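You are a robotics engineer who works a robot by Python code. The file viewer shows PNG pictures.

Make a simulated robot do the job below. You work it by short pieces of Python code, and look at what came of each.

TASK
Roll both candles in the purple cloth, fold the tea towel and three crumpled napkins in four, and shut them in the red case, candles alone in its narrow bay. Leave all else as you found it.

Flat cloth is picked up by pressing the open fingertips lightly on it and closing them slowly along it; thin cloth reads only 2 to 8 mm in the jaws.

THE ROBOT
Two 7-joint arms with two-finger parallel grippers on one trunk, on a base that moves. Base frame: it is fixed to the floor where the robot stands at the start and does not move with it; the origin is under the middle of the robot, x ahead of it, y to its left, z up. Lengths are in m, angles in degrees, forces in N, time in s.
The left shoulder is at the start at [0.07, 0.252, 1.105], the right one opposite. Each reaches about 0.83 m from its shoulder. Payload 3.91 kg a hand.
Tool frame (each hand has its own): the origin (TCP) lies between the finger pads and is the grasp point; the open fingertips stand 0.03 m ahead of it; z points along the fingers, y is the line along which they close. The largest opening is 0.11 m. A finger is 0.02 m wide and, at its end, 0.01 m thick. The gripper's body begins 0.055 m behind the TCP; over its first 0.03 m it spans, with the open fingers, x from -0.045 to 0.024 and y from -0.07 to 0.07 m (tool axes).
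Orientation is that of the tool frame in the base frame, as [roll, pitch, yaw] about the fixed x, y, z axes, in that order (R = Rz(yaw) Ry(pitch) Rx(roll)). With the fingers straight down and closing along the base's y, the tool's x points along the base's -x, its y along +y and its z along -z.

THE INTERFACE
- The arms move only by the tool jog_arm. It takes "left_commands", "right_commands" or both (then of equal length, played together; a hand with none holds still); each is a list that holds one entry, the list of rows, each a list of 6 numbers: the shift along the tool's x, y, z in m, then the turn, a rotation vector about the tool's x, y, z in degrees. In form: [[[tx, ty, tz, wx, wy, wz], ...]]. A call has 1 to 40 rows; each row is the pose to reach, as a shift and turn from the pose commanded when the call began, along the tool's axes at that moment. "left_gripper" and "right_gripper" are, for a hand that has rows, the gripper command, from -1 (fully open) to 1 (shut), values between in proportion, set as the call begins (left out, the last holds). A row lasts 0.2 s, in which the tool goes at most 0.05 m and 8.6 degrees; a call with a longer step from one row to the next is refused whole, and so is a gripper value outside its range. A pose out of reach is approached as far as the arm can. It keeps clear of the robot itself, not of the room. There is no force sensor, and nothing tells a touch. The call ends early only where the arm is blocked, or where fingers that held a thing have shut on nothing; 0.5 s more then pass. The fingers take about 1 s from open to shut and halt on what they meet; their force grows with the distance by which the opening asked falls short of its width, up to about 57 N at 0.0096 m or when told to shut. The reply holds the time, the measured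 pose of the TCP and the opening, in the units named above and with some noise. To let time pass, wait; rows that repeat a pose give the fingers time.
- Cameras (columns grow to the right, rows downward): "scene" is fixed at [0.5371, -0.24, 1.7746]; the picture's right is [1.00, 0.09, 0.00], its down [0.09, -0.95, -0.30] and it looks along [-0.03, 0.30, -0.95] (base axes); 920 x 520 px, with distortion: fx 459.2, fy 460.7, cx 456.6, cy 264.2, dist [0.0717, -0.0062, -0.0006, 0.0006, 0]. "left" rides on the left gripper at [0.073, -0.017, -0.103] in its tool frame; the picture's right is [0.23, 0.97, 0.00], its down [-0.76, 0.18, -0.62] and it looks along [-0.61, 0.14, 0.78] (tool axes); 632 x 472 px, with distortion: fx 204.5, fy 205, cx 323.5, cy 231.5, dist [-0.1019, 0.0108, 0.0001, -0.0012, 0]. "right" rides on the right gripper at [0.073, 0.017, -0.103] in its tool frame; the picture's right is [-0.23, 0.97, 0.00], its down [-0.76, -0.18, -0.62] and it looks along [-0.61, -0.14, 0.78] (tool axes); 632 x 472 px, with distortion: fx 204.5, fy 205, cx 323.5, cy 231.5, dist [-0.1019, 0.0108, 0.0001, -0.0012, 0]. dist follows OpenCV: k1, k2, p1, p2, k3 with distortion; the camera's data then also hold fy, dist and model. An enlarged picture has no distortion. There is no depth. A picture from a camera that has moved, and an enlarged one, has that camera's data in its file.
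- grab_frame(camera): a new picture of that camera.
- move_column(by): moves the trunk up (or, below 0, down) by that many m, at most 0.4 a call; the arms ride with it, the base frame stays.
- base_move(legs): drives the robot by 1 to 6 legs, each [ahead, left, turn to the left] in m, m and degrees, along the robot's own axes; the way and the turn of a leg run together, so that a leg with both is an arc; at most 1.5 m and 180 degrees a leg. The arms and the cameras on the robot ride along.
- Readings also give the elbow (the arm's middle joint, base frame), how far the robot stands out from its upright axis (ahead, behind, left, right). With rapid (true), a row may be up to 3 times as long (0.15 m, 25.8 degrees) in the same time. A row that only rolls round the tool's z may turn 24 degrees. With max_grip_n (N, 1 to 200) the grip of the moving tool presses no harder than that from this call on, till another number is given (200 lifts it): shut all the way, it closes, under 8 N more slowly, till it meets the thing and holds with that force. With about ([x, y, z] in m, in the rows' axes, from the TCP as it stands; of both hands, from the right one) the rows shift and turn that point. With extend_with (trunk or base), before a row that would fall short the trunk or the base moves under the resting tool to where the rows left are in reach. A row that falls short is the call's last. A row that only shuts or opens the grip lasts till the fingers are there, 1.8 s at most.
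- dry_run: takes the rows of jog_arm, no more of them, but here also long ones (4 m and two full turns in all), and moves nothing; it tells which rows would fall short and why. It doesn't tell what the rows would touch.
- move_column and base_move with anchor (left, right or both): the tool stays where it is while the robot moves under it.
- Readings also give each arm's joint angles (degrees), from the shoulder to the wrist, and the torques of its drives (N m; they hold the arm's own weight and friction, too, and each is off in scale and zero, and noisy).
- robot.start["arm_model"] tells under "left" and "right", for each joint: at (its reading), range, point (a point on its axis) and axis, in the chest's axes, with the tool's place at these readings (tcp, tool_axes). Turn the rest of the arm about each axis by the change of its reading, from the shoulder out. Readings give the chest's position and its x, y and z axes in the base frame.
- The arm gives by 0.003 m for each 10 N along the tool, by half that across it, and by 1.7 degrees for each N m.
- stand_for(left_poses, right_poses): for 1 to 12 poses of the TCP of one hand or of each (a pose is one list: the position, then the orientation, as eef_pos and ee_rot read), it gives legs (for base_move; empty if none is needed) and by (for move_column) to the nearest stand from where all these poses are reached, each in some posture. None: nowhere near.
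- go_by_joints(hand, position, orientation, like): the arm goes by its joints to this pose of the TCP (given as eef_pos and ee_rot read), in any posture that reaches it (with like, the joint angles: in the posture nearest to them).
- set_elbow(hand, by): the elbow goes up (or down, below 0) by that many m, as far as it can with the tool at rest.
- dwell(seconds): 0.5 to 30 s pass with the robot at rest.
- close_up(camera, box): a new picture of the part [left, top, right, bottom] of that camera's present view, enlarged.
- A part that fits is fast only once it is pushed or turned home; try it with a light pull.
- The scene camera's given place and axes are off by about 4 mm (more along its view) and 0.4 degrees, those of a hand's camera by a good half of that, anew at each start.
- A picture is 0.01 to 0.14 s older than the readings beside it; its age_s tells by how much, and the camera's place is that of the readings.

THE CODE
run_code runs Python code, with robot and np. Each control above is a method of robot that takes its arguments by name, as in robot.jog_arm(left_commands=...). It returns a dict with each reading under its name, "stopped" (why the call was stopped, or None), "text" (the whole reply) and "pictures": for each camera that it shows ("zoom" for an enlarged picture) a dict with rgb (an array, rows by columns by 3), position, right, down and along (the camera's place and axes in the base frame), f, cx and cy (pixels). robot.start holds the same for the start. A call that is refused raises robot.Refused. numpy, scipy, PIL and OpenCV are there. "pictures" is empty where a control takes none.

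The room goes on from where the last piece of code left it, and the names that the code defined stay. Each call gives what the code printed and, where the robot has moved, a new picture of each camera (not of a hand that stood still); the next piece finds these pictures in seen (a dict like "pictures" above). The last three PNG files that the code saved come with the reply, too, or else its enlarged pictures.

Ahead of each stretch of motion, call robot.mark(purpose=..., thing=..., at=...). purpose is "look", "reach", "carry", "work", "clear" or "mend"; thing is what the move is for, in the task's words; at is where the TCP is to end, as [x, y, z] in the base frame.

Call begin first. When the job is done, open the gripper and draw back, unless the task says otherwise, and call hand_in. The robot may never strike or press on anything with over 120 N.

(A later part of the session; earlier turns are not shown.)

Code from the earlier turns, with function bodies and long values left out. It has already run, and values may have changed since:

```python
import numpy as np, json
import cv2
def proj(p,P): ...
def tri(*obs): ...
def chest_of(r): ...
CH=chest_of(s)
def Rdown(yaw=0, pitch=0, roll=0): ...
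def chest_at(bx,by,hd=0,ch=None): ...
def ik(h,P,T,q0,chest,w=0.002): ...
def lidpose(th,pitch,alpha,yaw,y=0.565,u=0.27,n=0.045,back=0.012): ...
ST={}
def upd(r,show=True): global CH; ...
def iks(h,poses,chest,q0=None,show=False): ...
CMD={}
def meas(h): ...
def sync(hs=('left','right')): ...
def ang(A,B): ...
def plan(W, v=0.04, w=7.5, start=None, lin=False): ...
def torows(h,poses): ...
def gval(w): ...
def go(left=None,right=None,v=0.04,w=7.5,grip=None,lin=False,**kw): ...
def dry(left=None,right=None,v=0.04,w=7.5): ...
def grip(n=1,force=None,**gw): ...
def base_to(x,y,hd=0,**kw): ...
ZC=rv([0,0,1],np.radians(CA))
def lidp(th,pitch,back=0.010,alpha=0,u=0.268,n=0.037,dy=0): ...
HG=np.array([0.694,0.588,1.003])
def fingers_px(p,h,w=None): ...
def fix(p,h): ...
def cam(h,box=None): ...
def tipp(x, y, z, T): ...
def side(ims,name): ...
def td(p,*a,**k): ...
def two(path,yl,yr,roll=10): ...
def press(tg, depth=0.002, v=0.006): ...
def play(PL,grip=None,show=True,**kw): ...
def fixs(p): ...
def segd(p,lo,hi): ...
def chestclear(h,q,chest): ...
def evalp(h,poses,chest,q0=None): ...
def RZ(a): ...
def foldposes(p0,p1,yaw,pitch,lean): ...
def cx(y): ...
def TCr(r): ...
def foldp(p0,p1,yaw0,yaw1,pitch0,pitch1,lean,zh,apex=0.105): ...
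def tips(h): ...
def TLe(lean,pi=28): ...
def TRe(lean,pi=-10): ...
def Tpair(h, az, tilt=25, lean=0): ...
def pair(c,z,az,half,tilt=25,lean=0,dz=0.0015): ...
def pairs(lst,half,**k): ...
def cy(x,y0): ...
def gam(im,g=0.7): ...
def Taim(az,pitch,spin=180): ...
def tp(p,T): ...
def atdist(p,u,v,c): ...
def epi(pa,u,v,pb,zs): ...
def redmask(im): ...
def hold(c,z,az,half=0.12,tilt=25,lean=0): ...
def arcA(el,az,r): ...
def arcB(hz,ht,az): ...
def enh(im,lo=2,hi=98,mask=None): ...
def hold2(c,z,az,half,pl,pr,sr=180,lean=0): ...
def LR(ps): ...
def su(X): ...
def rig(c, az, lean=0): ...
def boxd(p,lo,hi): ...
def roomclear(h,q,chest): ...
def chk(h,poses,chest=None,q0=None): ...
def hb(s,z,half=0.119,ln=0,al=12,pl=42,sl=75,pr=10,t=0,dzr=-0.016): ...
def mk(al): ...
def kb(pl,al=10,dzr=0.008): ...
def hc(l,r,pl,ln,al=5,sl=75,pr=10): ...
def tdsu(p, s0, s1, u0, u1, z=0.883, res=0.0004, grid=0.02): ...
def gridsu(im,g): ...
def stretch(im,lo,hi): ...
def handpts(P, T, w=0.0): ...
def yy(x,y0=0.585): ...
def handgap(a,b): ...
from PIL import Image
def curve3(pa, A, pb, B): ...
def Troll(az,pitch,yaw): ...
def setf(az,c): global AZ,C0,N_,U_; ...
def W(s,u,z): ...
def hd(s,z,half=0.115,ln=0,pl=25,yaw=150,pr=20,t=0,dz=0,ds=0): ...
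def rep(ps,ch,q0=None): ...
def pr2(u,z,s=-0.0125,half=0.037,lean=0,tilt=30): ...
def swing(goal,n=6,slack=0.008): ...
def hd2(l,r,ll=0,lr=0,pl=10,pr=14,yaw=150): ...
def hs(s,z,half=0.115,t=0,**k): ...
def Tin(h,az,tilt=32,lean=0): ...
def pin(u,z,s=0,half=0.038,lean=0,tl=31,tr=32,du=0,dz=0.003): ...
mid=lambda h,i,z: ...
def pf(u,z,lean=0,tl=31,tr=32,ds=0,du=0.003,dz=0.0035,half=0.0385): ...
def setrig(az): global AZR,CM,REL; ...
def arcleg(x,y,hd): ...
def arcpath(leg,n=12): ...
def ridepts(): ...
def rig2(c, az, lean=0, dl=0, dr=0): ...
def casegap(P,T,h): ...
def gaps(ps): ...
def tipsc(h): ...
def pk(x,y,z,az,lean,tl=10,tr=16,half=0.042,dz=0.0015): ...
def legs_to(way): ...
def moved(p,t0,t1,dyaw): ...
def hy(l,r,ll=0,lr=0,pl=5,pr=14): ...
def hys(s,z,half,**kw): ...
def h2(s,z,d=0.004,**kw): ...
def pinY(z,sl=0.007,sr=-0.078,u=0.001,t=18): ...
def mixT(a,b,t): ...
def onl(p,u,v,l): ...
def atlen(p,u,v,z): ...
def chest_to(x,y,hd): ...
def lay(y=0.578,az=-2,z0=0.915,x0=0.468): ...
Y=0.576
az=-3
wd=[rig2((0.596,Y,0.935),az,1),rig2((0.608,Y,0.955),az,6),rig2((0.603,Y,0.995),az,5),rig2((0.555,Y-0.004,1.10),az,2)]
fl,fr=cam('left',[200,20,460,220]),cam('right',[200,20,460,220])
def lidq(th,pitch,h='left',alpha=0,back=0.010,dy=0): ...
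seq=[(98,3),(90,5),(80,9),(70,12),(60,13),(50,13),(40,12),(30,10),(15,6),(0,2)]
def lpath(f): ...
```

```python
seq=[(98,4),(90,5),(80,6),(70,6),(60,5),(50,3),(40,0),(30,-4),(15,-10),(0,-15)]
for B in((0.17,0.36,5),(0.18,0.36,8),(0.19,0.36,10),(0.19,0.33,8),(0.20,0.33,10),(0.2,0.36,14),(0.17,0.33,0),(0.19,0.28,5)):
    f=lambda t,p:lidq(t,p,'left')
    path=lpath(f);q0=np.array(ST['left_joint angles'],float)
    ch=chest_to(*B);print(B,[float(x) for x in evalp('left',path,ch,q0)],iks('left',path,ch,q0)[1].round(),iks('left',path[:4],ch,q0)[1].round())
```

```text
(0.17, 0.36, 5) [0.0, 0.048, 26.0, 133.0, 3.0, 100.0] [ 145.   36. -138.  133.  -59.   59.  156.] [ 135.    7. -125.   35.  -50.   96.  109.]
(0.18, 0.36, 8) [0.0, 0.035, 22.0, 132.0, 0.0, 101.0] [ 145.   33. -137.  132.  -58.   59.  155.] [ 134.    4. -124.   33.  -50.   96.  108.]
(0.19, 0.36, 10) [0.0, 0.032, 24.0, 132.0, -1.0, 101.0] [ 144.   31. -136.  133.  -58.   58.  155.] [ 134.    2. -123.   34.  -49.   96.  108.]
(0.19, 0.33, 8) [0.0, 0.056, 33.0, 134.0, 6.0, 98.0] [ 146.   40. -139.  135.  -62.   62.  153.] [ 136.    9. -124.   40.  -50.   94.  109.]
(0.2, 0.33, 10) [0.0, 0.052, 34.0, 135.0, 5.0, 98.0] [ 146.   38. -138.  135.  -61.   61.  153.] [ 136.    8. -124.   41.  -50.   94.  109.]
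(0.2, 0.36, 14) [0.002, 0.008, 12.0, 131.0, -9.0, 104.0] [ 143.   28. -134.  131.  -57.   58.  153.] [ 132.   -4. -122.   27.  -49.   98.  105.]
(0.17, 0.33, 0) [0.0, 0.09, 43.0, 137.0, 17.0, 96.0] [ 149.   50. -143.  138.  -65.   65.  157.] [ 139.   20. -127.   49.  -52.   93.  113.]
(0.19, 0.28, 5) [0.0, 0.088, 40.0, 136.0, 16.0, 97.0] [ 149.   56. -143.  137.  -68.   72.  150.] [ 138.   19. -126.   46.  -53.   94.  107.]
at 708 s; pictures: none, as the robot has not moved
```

```python
B=(0.17,0.33,1)
f=lambda t,p:lidq(t,p,'left')
Lw=[(np.array([0.565,0.62,1.21]),mixT(CMD['left'][1],f(98,16)[1],0.45)),(np.array([0.60,0.595,1.31]),f(98,16)[1])]
Tr0=CMD['right'][1]
Rw=[(np.array([0.555,0.40,1.16]),RZ(-10)@Tr0),(np.array([0.575,0.25,1.17]),RZ(-28)@Tin('right',-3,10))]
PL=plan({'left':Lw,'right':Rw});print([float(handgap(a,b)) for a,b in zip(PL['left'],PL['right'])])
print(rep(list(zip(PL['left'],PL['right'])),CH),chk('left',PL['left']),chk('right',PL['right']))
for h in PL: print(h,{k:min(casegap(P,T,h)[k] for P,T in PL[h]) for k in('lid','right','back')})
dry(left=Lw,right=Rw)
```

```text
[0.082, 0.11, 0.139, 0.167, 0.192, 0.215, 0.239, 0.251]
[('l', 0.0, 0.062, 74.0, 89.0, 9.0, 75.0, [151, 9, -118, 75, -49, 76, 122]), ('r', 0.0, 0.115, 113.0, 131.0, 30.0, 85.0, [141, 68, -107, 131, -72, 86, -153])] ({}, array([ 151.,    9., -118.,   75.,  -49.,   76.,  122.]), array([0.27, 0.72, 1.47])) ({}, array([ 141.,   68., -107.,  131.,  -72.,   86., -153.]), array([ 0.51, -0.08,  1.32]))
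left {'lid': 0.063, 'right': 0.28, 'back': 0.179}
right {'lid': 0.077, 'right': 0.154, 'back': 0.178}
dry 8 rows: every row is in reach
at 708 s; pictures: scene
```

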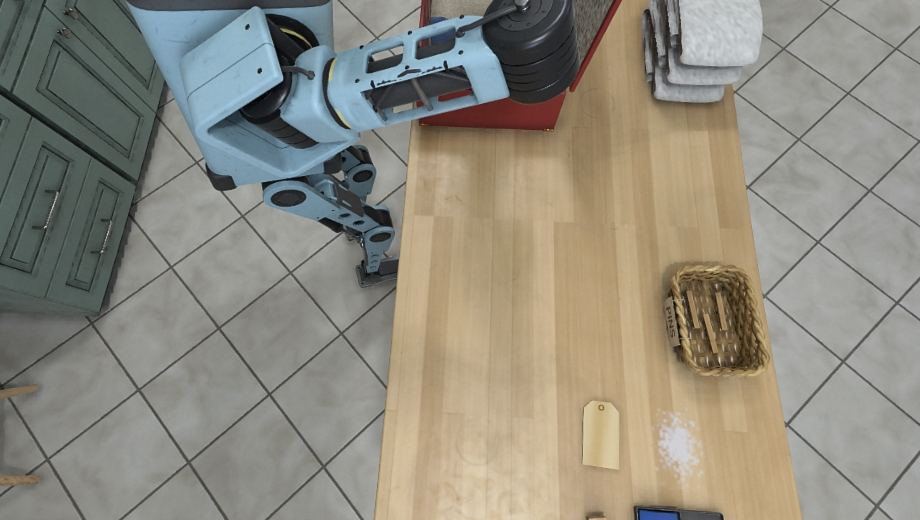

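```python
robot.mark(purpose='reach',thing='lid of the red case',at=[float(x) for x in Lw[-1][0]])
go(left=Lw,right=Rw,grip={'left':0.026,'right':0.11},v=0.045)
r=upd(robot.base_move(legs=[arcleg(*B)],anchor='left'));sync()
fl=cam('left');Image.fromarray(fl['rgb']).save('l.png')
fs=cam('scene',[390,0,690,170]);Image.fromarray(fs['rgb']).save('s.png')
```

```text
left at [0.6006 0.5958 1.3098] err [ 0.0006  0.0008 -0.0002] 0.2 deg w 0.0259 q [ 152.    9. -120.   74.  -48.   75.  121.] rows 7
right at [0.5748 0.2509 1.17  ] err [-0.0002  0.0009  0.    ] 0.2 deg w 0.1099 q [ 142.   68. -108.  131.  -72.   86. -153.] rows 7
t 713.7 stopped None base [0.1662, 0.3263, 1.4] chest [0.1734, 0.3273, 1.2394] bow 13.5
  left [0.5994, 0.5975, 1.3095] [163.9, 0.2, 93.1] w 0.0259 q [169.8, 41.7, -132.3, 103.7, -56.6, 79.3, 136.7]
  right [0.5199, 0.0612, 1.1702] [-179.9, 10.0, -143.7] w 0.1099 q [141.9, 67.8, -107.8, 131.1, -72.3, 85.6, -153.0]
at 714 s; pictures: scene, right, left, l.png, s.png
```

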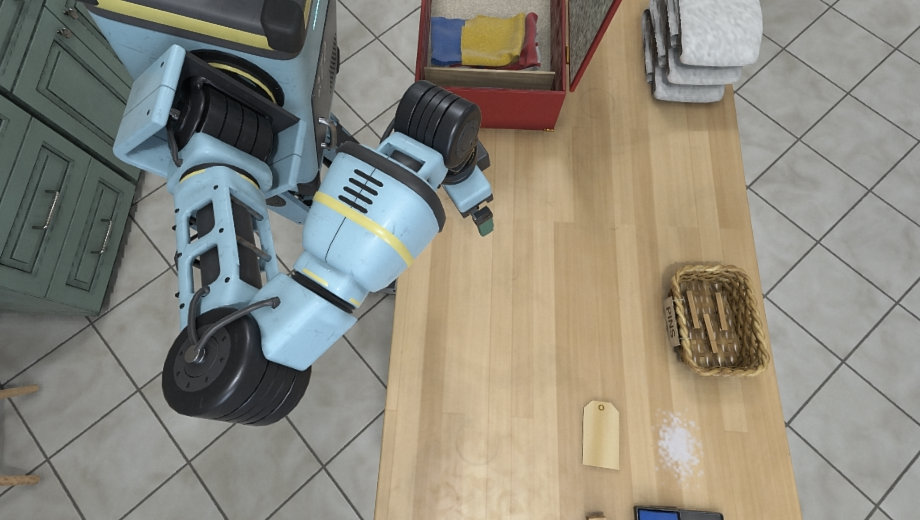

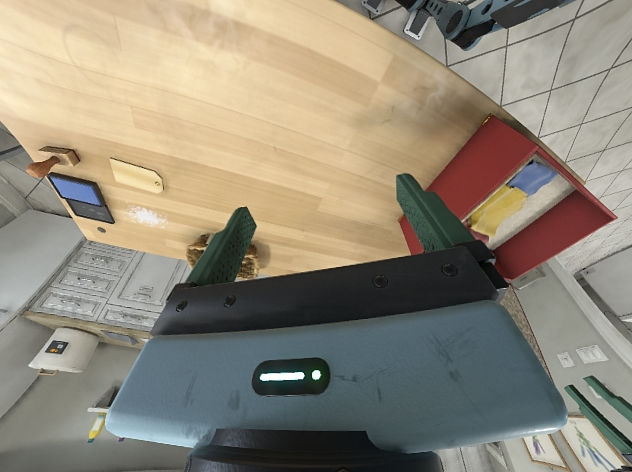

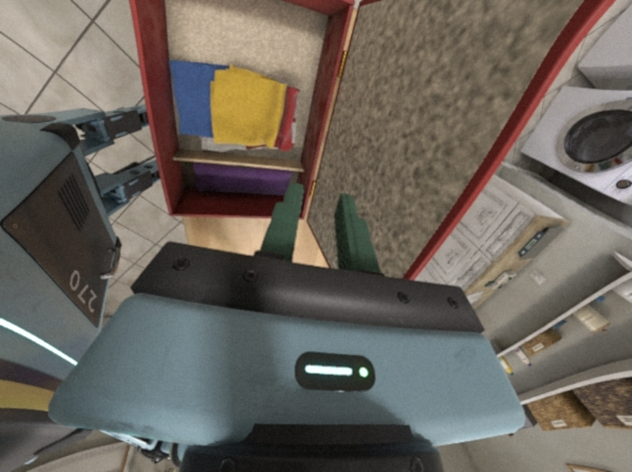

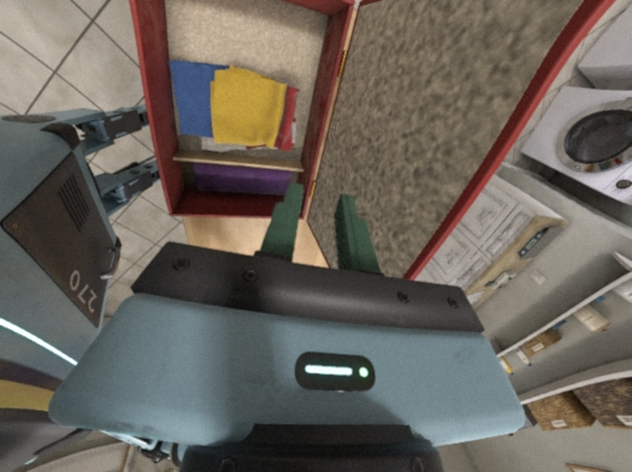

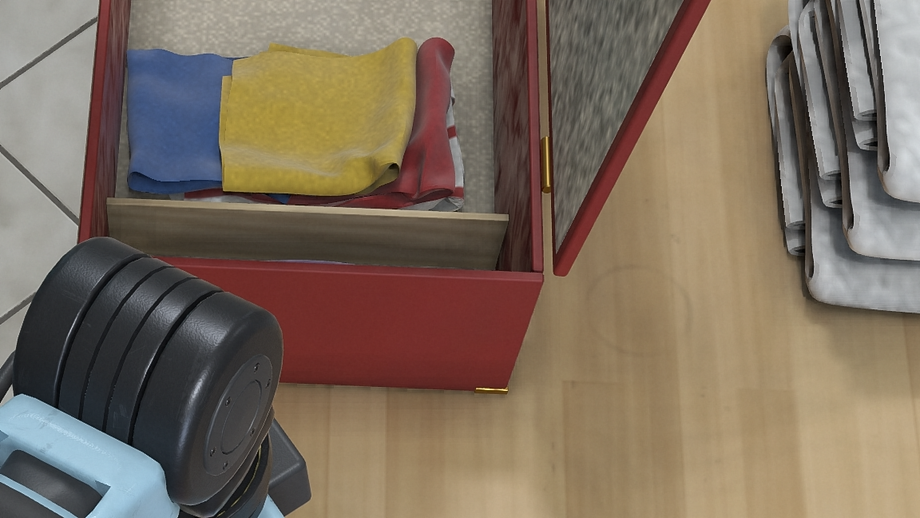

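```python
a=cam('left',[150,30,350,220]);Image.fromarray(a['rgb']).save('l.png')
b=cam('left',[170,140,320,220]);Image.fromarray(b['rgb']).save('r.png')
g0=f(97.5,4)
ap=[(np.array([0.66,0.59,1.362]),f(98,19)[1]),(np.array([0.728,0.589,1.368]),f(98,17)[1]),(g0[0]+[-0.003,0,0.058],f(98,7)[1])]
seq=[(97.5,4),(90,5),(80,6),(70,6),(60,5),(50,3),(40,0),(30,-4),(15,-10),(0,-15)]
path=ap+[f(t,p) for t,p in seq]
PL=plan({'left':path});print(evalp('left',PL['left'],CH));iks('left',path,CH,show=True);dry(left=path)
# lid's top edge as seen now
o=HG+ZC@np.array([-0.3*np.cos(np.radians(97)),0,0.3*np.sin(np.radians(97))]);print(o,proj(fl,np.array([o+ZC@[0,d,0] for d in(-0.1,0,0.1)])).round())
```

```text
(np.float64(0.0), np.float64(0.086), 43, 137, 16, 95)
    [0.66  0.59  1.362] e 0.000 a 0 [ 164.   33. -129.   85.  -55.   83.  129.] elbow [0.34 0.75 1.48]
    [0.728 0.589 1.368] e 0.000 a 0 [ 154.   24. -128.   62.  -53.   87.  118.] elbow [0.4  0.7  1.47]
    [0.762 0.591 1.332] e 0.000 a 0 [ 142.   15. -127.   40.  -50.   98.  109.] elbow [0.45 0.65 1.43]
    [0.765 0.591 1.274] e 0.000 a 0 [ 139.   18. -128.   48.  -51.   93.  112.] elbow [0.46 0.67 1.41]
    [0.73  0.59  1.281] e 0.000 a 0 [ 146.   24. -128.   63.  -51.   89.  118.] elbow [0.43 0.7  1.43]
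    [0.683 0.587 1.283] e 0.000 a 0 [ 153.   30. -129.   79.  -52.   86.  126.] elbow [0.39 0.73 1.45]
    [0.636 0.585 1.277] e 0.000 a 0 [ 158.   36. -130.   92.  -53.   84.  132.] elbow [0.36 0.76 1.45]
    [0.591 0.583 1.264] e 0.000 a 0 [ 162.   40. -131.  103.  -53.   83.  137.] elbow [0.34 0.78 1.45]
    [0.55  0.581 1.242] e 0.000 a 0 [ 165.   44. -132.  113.  -52.   81.  142.] elbow [0.32 0.8  1.45]
    [0.513 0.579 1.214] e 0.000 a 0 [ 166.   47. -133.  121.  -52.   80.  146.] elbow [0.31 0.81 1.44]
    [0.481 0.578 1.179] e 0.000 a 0 [ 165.   49. -135.  128.  -53.   77.  150.] elbow [0.31 0.82 1.43]
    [0.447 0.576 1.118] e 0.000 a 0 [ 160.   50. -139.  135.  -56.   71.  153.] elbow [0.33 0.82 1.41]
    [0.429 0.575 1.05 ] e 0.000 a 0 [ 150.   48. -144.  137.  -64.   64.  156.] elbow [0.36 0.82 1.39]
dry 19 rows: every row is in reach
[0.7305 0.5898 1.3008] [[396. 294.]
 [442. 233.]
 [514. 127.]]
at 714 s; pictures: scene, l.png, r.png
```

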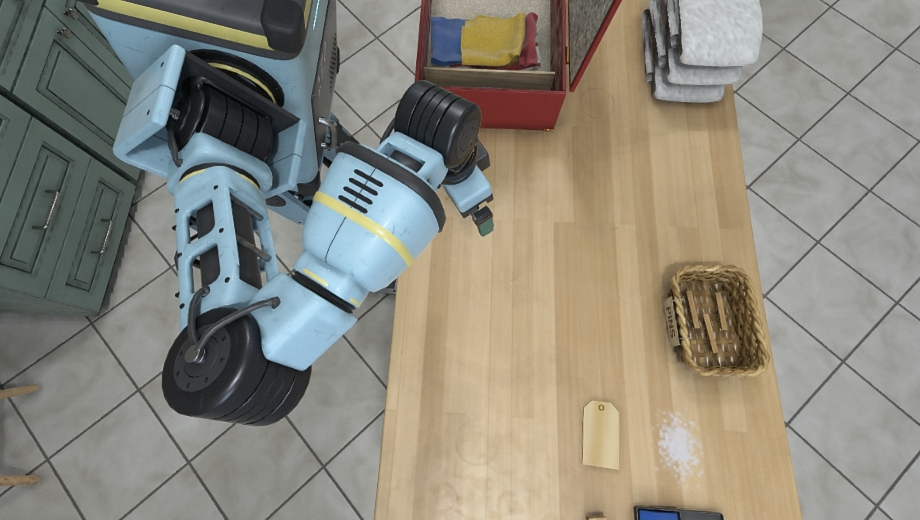

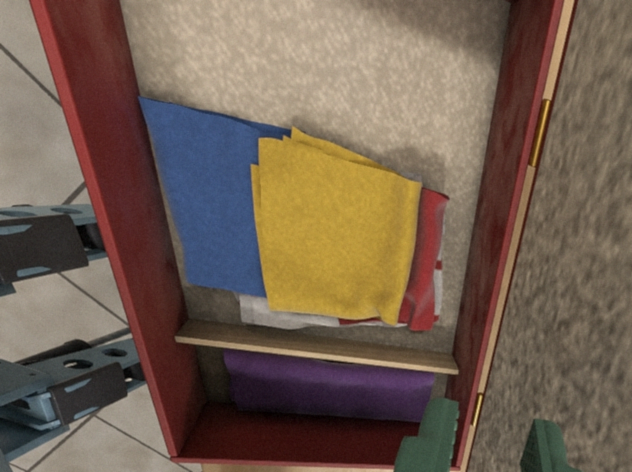

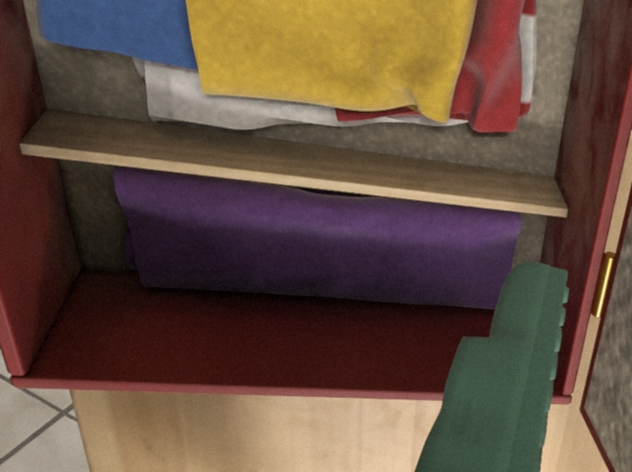

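```python
robot.mark(purpose='reach',thing='lid of the red case',at=[float(x) for x in ap[-1][0]])
go(left=ap,v=[0.04,0.035,0.022])
a=cam('left',[200,60,460,260]);Image.fromarray(a['rgb']).save('l.png')
for th in(96,97,98,99):
    P,T=f(th,4);bar=P+0.01*T[:,2];print(th,bar.round(4),proj(a,np.array([bar+ZC@[0,d,0] for d in(-0.04,0,0.04)])).round().tolist())
```

```text
left at [0.762  0.5913 1.3322] err [ 0.0001 -0.0002  0.0003] 0.2 deg w 0.0259 q [ 138.   17. -115.   40.  -61.  101.  111.] rows 7
96 [0.7587 0.5912 1.2657] [[249.0, 375.0], [264.0, 296.0], [285.0, 193.0]]
97 [0.7633 0.5914 1.2645] [[258.0, 375.0], [275.0, 297.0], [297.0, 195.0]]
98 [0.7679 0.5916 1.2632] [[268.0, 374.0], [285.0, 297.0], [308.0, 197.0]]
99 [0.7724 0.5918 1.2619] [[277.0, 374.0], [295.0, 298.0], [319.0, 199.0]]
at 716 s; pictures: scene, left, l.png
```

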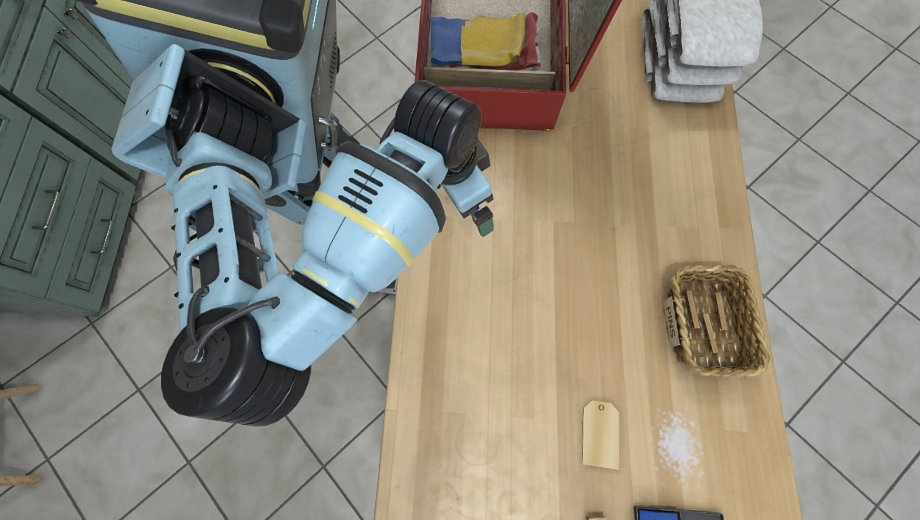

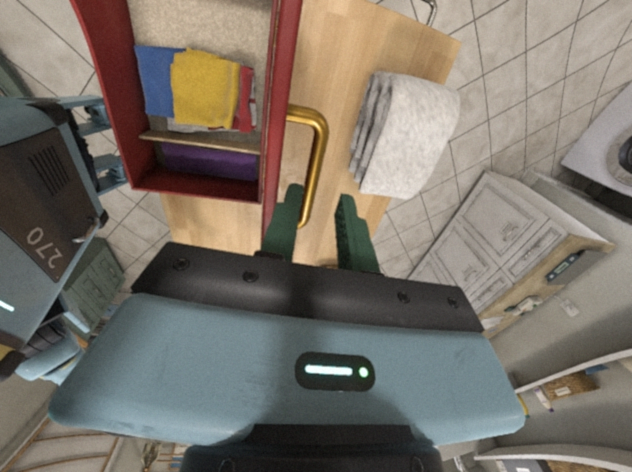

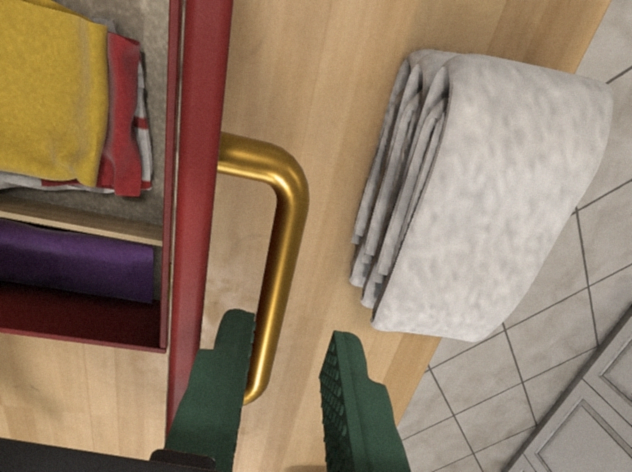

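```python
g0=f(97,1)
ap=[(g0[0]+[-0.0003,0,0.028],f(97,2)[1]),g0]
seq=[(90,4),(80,6),(70,6),(60,5),(50,3),(40,0),(30,-4),(15,-10),(0,-15)]
if dry(left=ap+[f(t,p) for t,p in seq]):
    robot.mark(purpose='reach',thing='lid of the red case',at=[float(x) for x in g0[0]])
    go(left=ap,v=[0.016,0.012],grip={'left':0.022})
    print(meas('left')[0]-g0[0])
    if np.linalg.norm(meas('left')[0]-g0[0])<0.003: grip(1,force=25,left=0)
a=cam('left',[200,60,460,260]);Image.fromarray(a['rgb']).save('l.png')
```

```text
dry 14 rows: every row is in reach
left at [0.7636 0.5915 1.275 ] err [0.0005 0.0001 0.0005] 0.2 deg w 0.0219 q [ 135.   18. -118.   42.  -58.  100.  112.] rows 5
[0.0005 0.0001 0.0005]
left at [0.7637 0.5911 1.275 ] err [ 0.0006 -0.0003  0.0005] 0.4 deg w 0.0116 q [ 135.   18. -118.   42.  -58.  100.  111.] rows 1
at 718 s; pictures: scene, left, l.png
```

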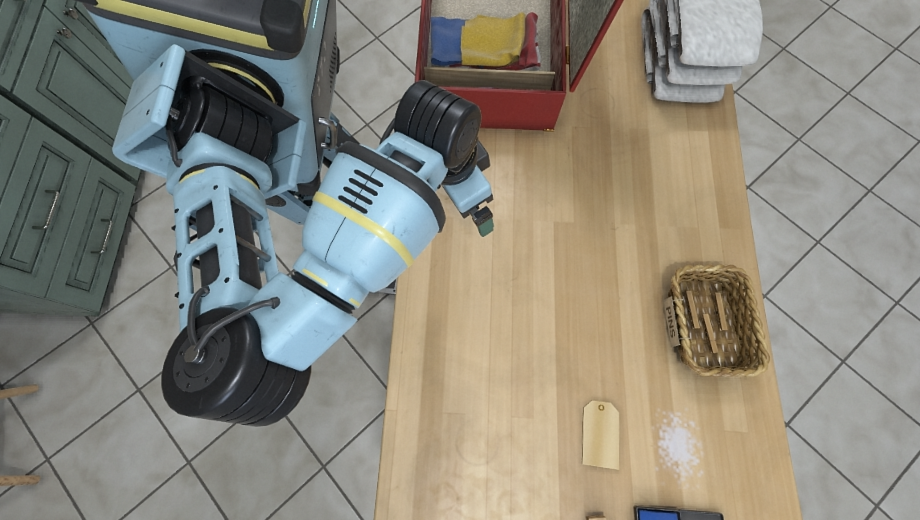

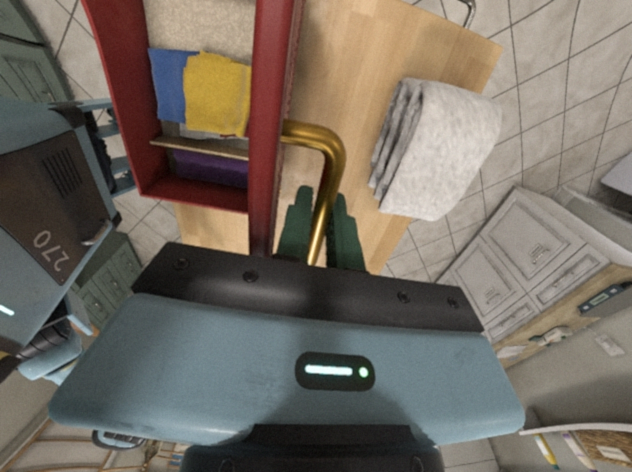

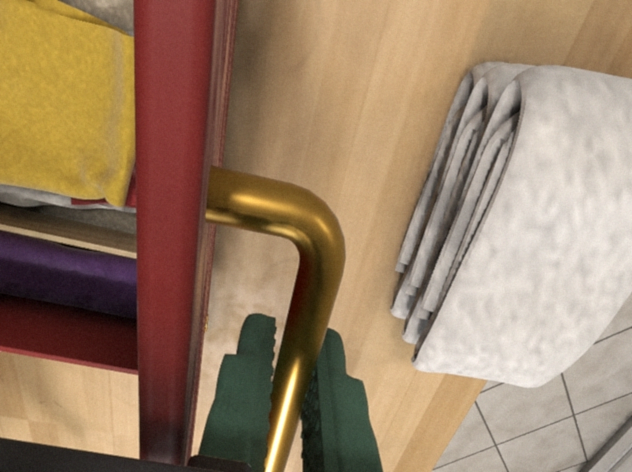

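```python
TH=[97,90,80,70,60,50,40,30,15,0];PI=[1,4,7,8,7,5,2,-2,-8,-13]
pit=lambda t:float(np.interp(t,TH[::-1],PI[::-1]))
ths=[92,85,77,69,61,53,45,37,29,21,14,9,6]
path=[f(t,pit(t)) for t in ths]
if dry(left=path+[f(0,pit(0))]):
    robot.mark(purpose='work',thing='lid of the red case',at=[float(x) for x in f(0,pit(0))[0]])
    go(left=path,v=[0.014,0.02]+[0.024]*8+[0.02,0.014,0.01])
a=cam('left',[170,40,470,270]);Image.fromarray(a['rgb']).save('l.png')
```

```text
dry 12 rows: every row is in reach
left at [0.4336 0.5738 1.0779] err [ 0.     -0.0015  0.0003] 0.6 deg w 0.0116 q [ 141.   57. -125.  139.  -68.   77.  163.] rows 22
at 723 s; pictures: scene, left, l.png
```

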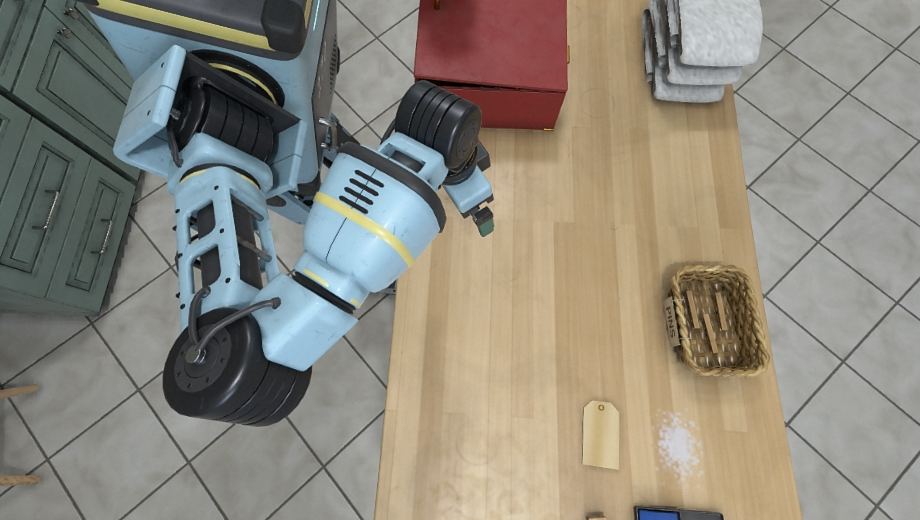

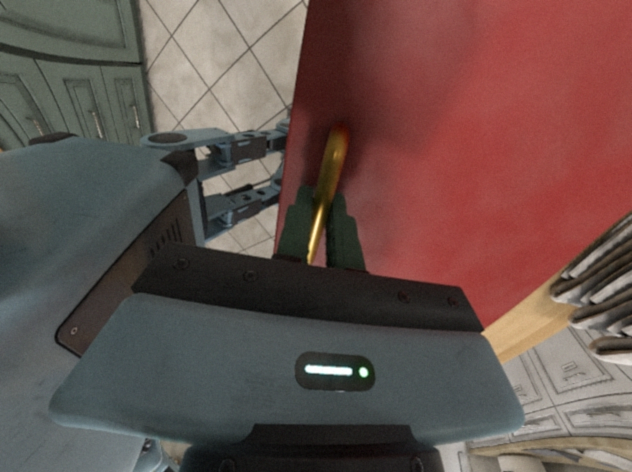

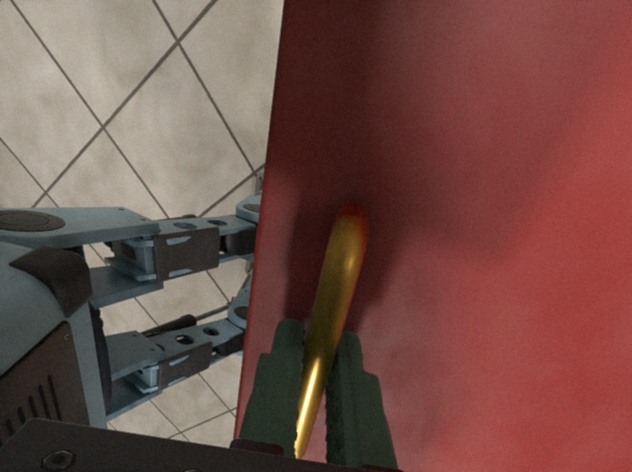

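```python
path=[f(2,-12.3),f(0,-13),f(-0.6,-13)]
if dry(left=path):
    robot.mark(purpose='work',thing='lid of the red case',at=[float(x) for x in path[-1][0]])
    go(left=path,v=[0.008,0.005,0.004])
fs=cam('scene',[400,30,590,140]);Image.fromarray(fs['rgb']).save('s.png')
fr=cam('right',[440,80,632,300]);Image.fromarray(fr['rgb']).save('r.png')
```

```text
dry 1 rows: every row is in reach
left at [0.429  0.5737 1.0525] err [ 0.0008 -0.0013  0.0056] 0.6 deg w 0.0119 q [ 138.   56. -128.  139.  -71.   74.  163.] rows 6
at 724 s; pictures: scene, left, s.png, r.png
```

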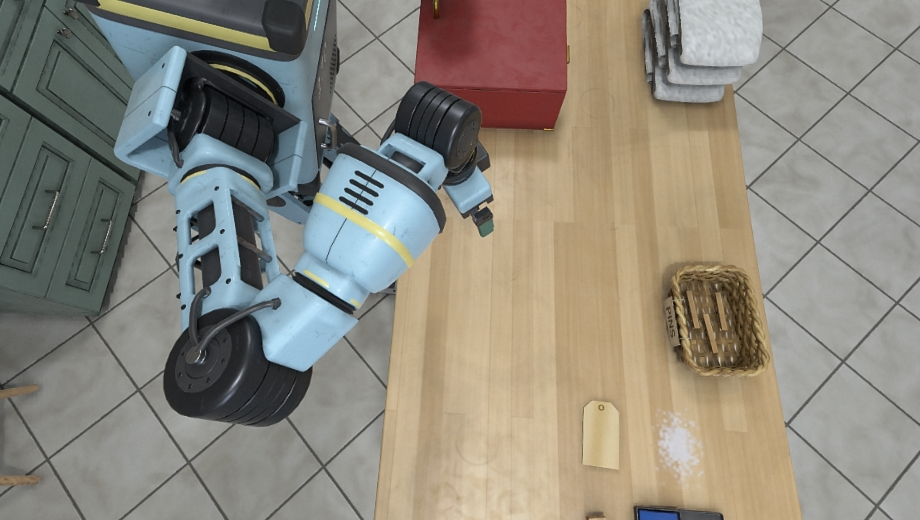

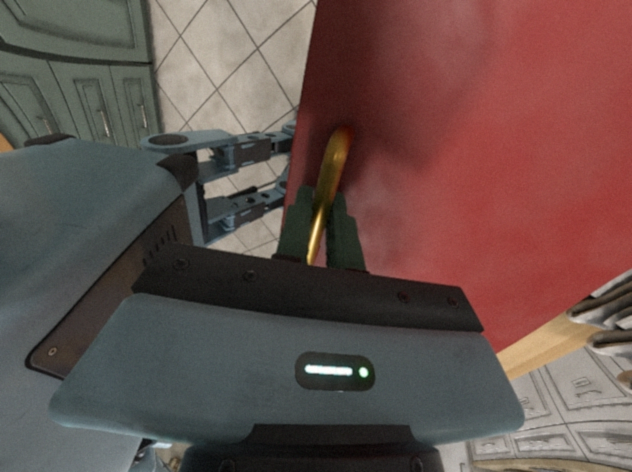

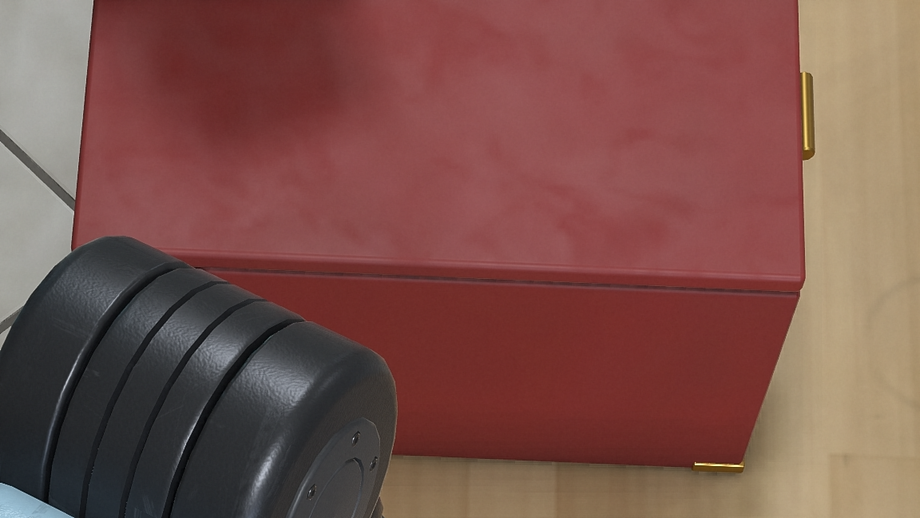

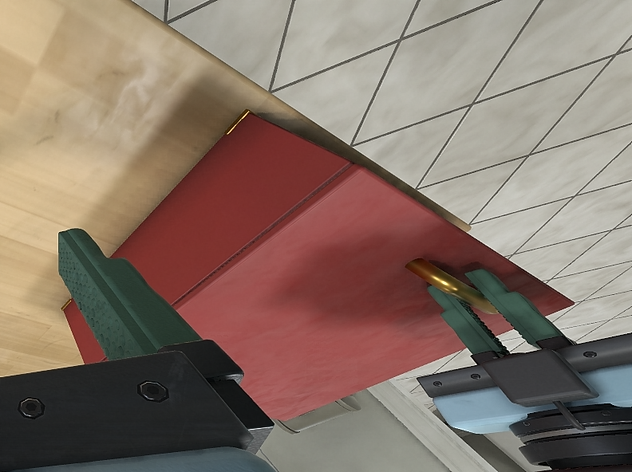

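```python
P0,T0=f(0.5,-13)
up=[(P0-0.035*T0[:,2],T0)]
away=[(np.array([0.462,0.60,1.15]),f(0,-9)[1]),(np.array([0.47,0.66,1.22]),RZ(12)@f(0,-4)[1])]
if dry(left=[(P0,T0)]+up+away):
    robot.mark(purpose='clear',thing='lid of the red case',at=[float(x) for x in away[-1][0]])
    play({'left':[(P0,T0)]*2},{'left':0.04})
    go(left=up+away,v=[0.018,0.035,0.04],grip={'left':0.11})
fs=cam('scene');s0=robot.start['pictures']['scene']['rgb']
Image.fromarray(np.vstack([s0,fs['rgb']])).save('s.png')
z=cam('scene',[400,0,590,140]);Image.fromarray(z['rgb']).save('r.png')
side([cv2.resize(s0[0:140,400:590],None,fx=3,fy=3,interpolation=cv2.INTER_CUBIC),cv2.resize(fs['rgb'][0:140,400:590],None,fx=3,fy=3,interpolation=cv2.INTER_CUBIC)],'l.png')
```

```text
dry 6 rows: every row is in reach
left at [0.428  0.5751 1.0522] err [-0.0009  0.0001  0.0001] 0.4 deg w 0.0397 q [ 138.   57. -128.  139.  -70.   74.  162.] rows 2
left at [0.47   0.6596 1.2204] err [ 0.     -0.0004  0.0004] 0.1 deg w 0.1096 q [ 156.   69. -115.  124.  -58.  102.  158.] rows 7
at 727 s; pictures: scene, left, s.png, r.png, l.png
```

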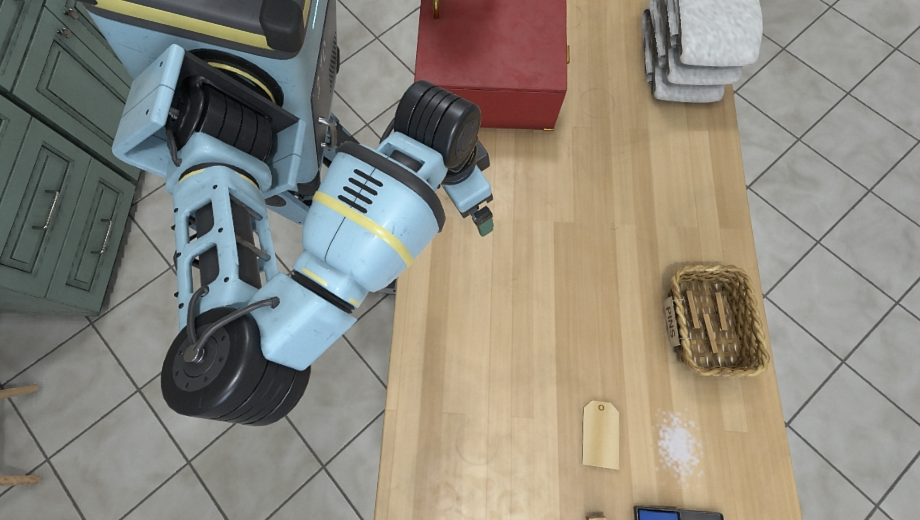

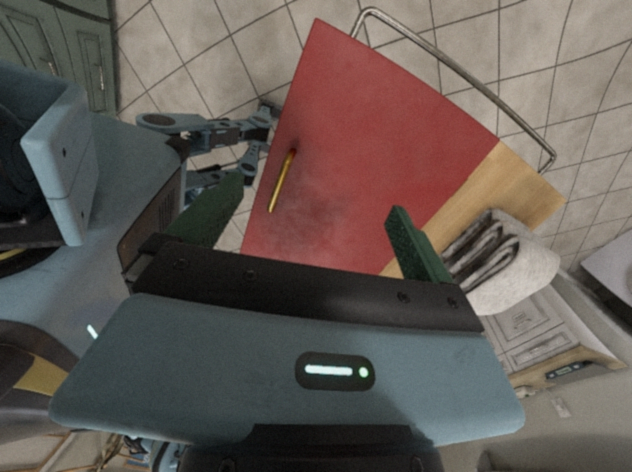

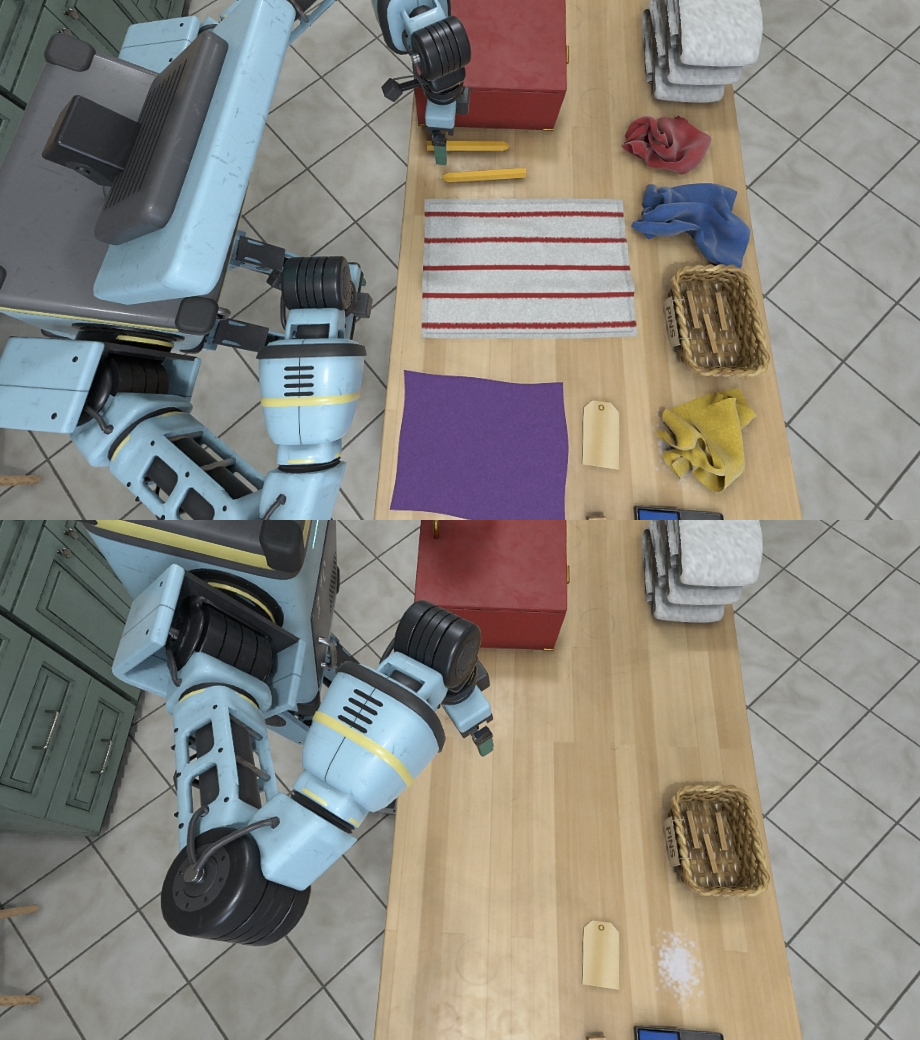

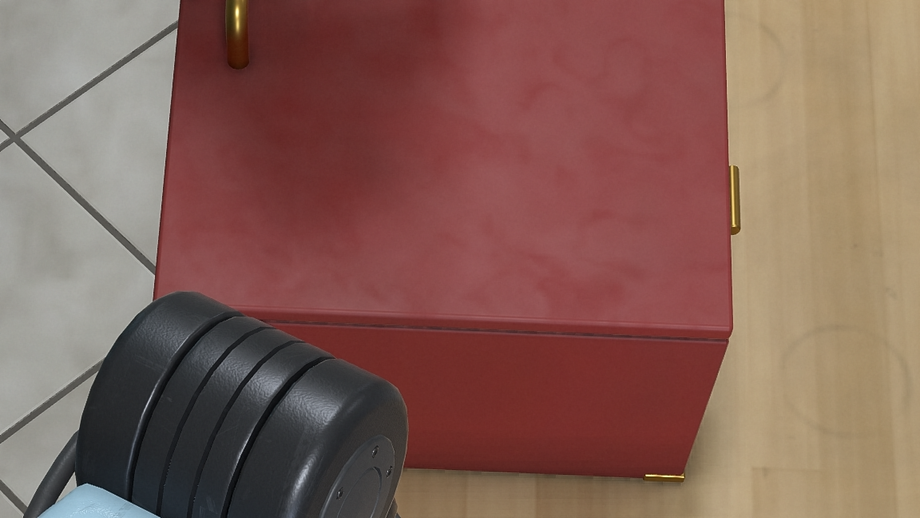

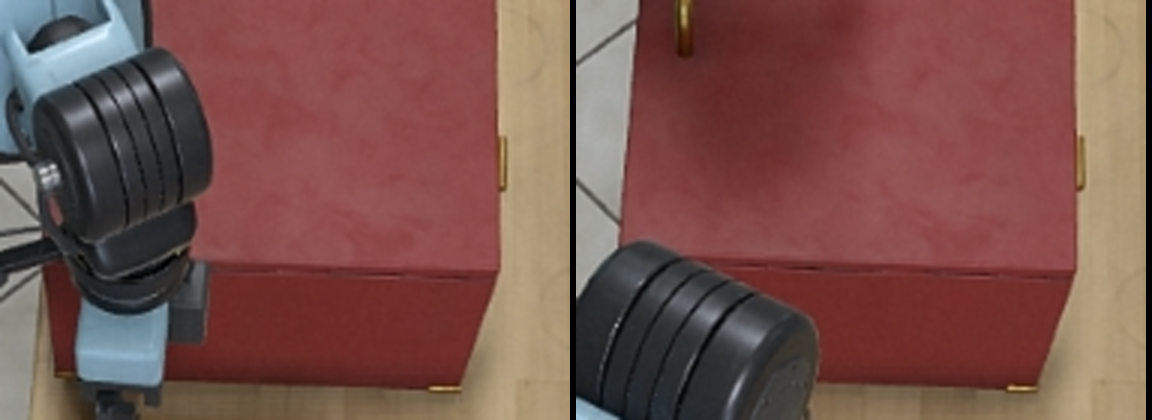

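```python
side([cv2.resize(im[390:500,640:770],None,fx=4,fy=4,interpolation=cv2.INTER_CUBIC) for im in (s0,fs['rgb'])],'l.png')
print(ST['left_width'],ST['right_width'],ST['left_eef_pos'],ST['right_eef_pos'])
```

```text
0.1096 0.1099 [0.47, 0.6596, 1.2204] [0.52, 0.0607, 1.1701]
at 727 s; pictures: l.png
```

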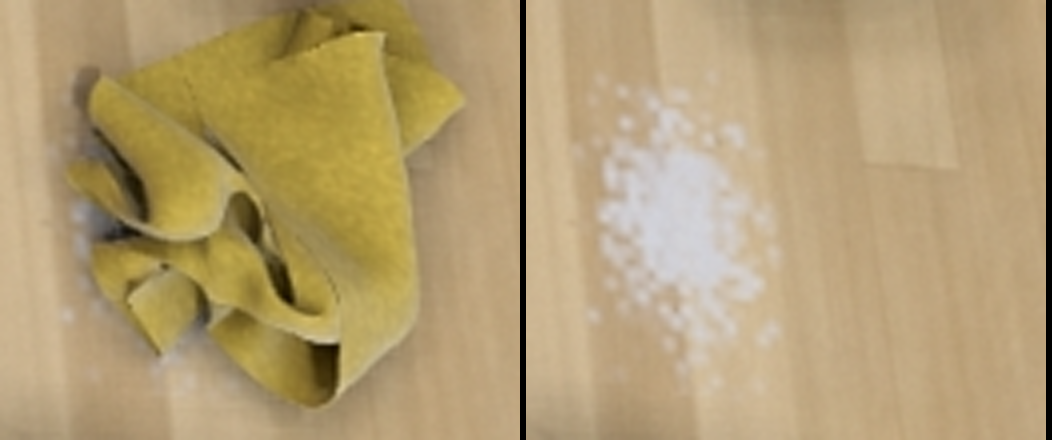

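Request:
hand_in()

```text
Handed in.
```

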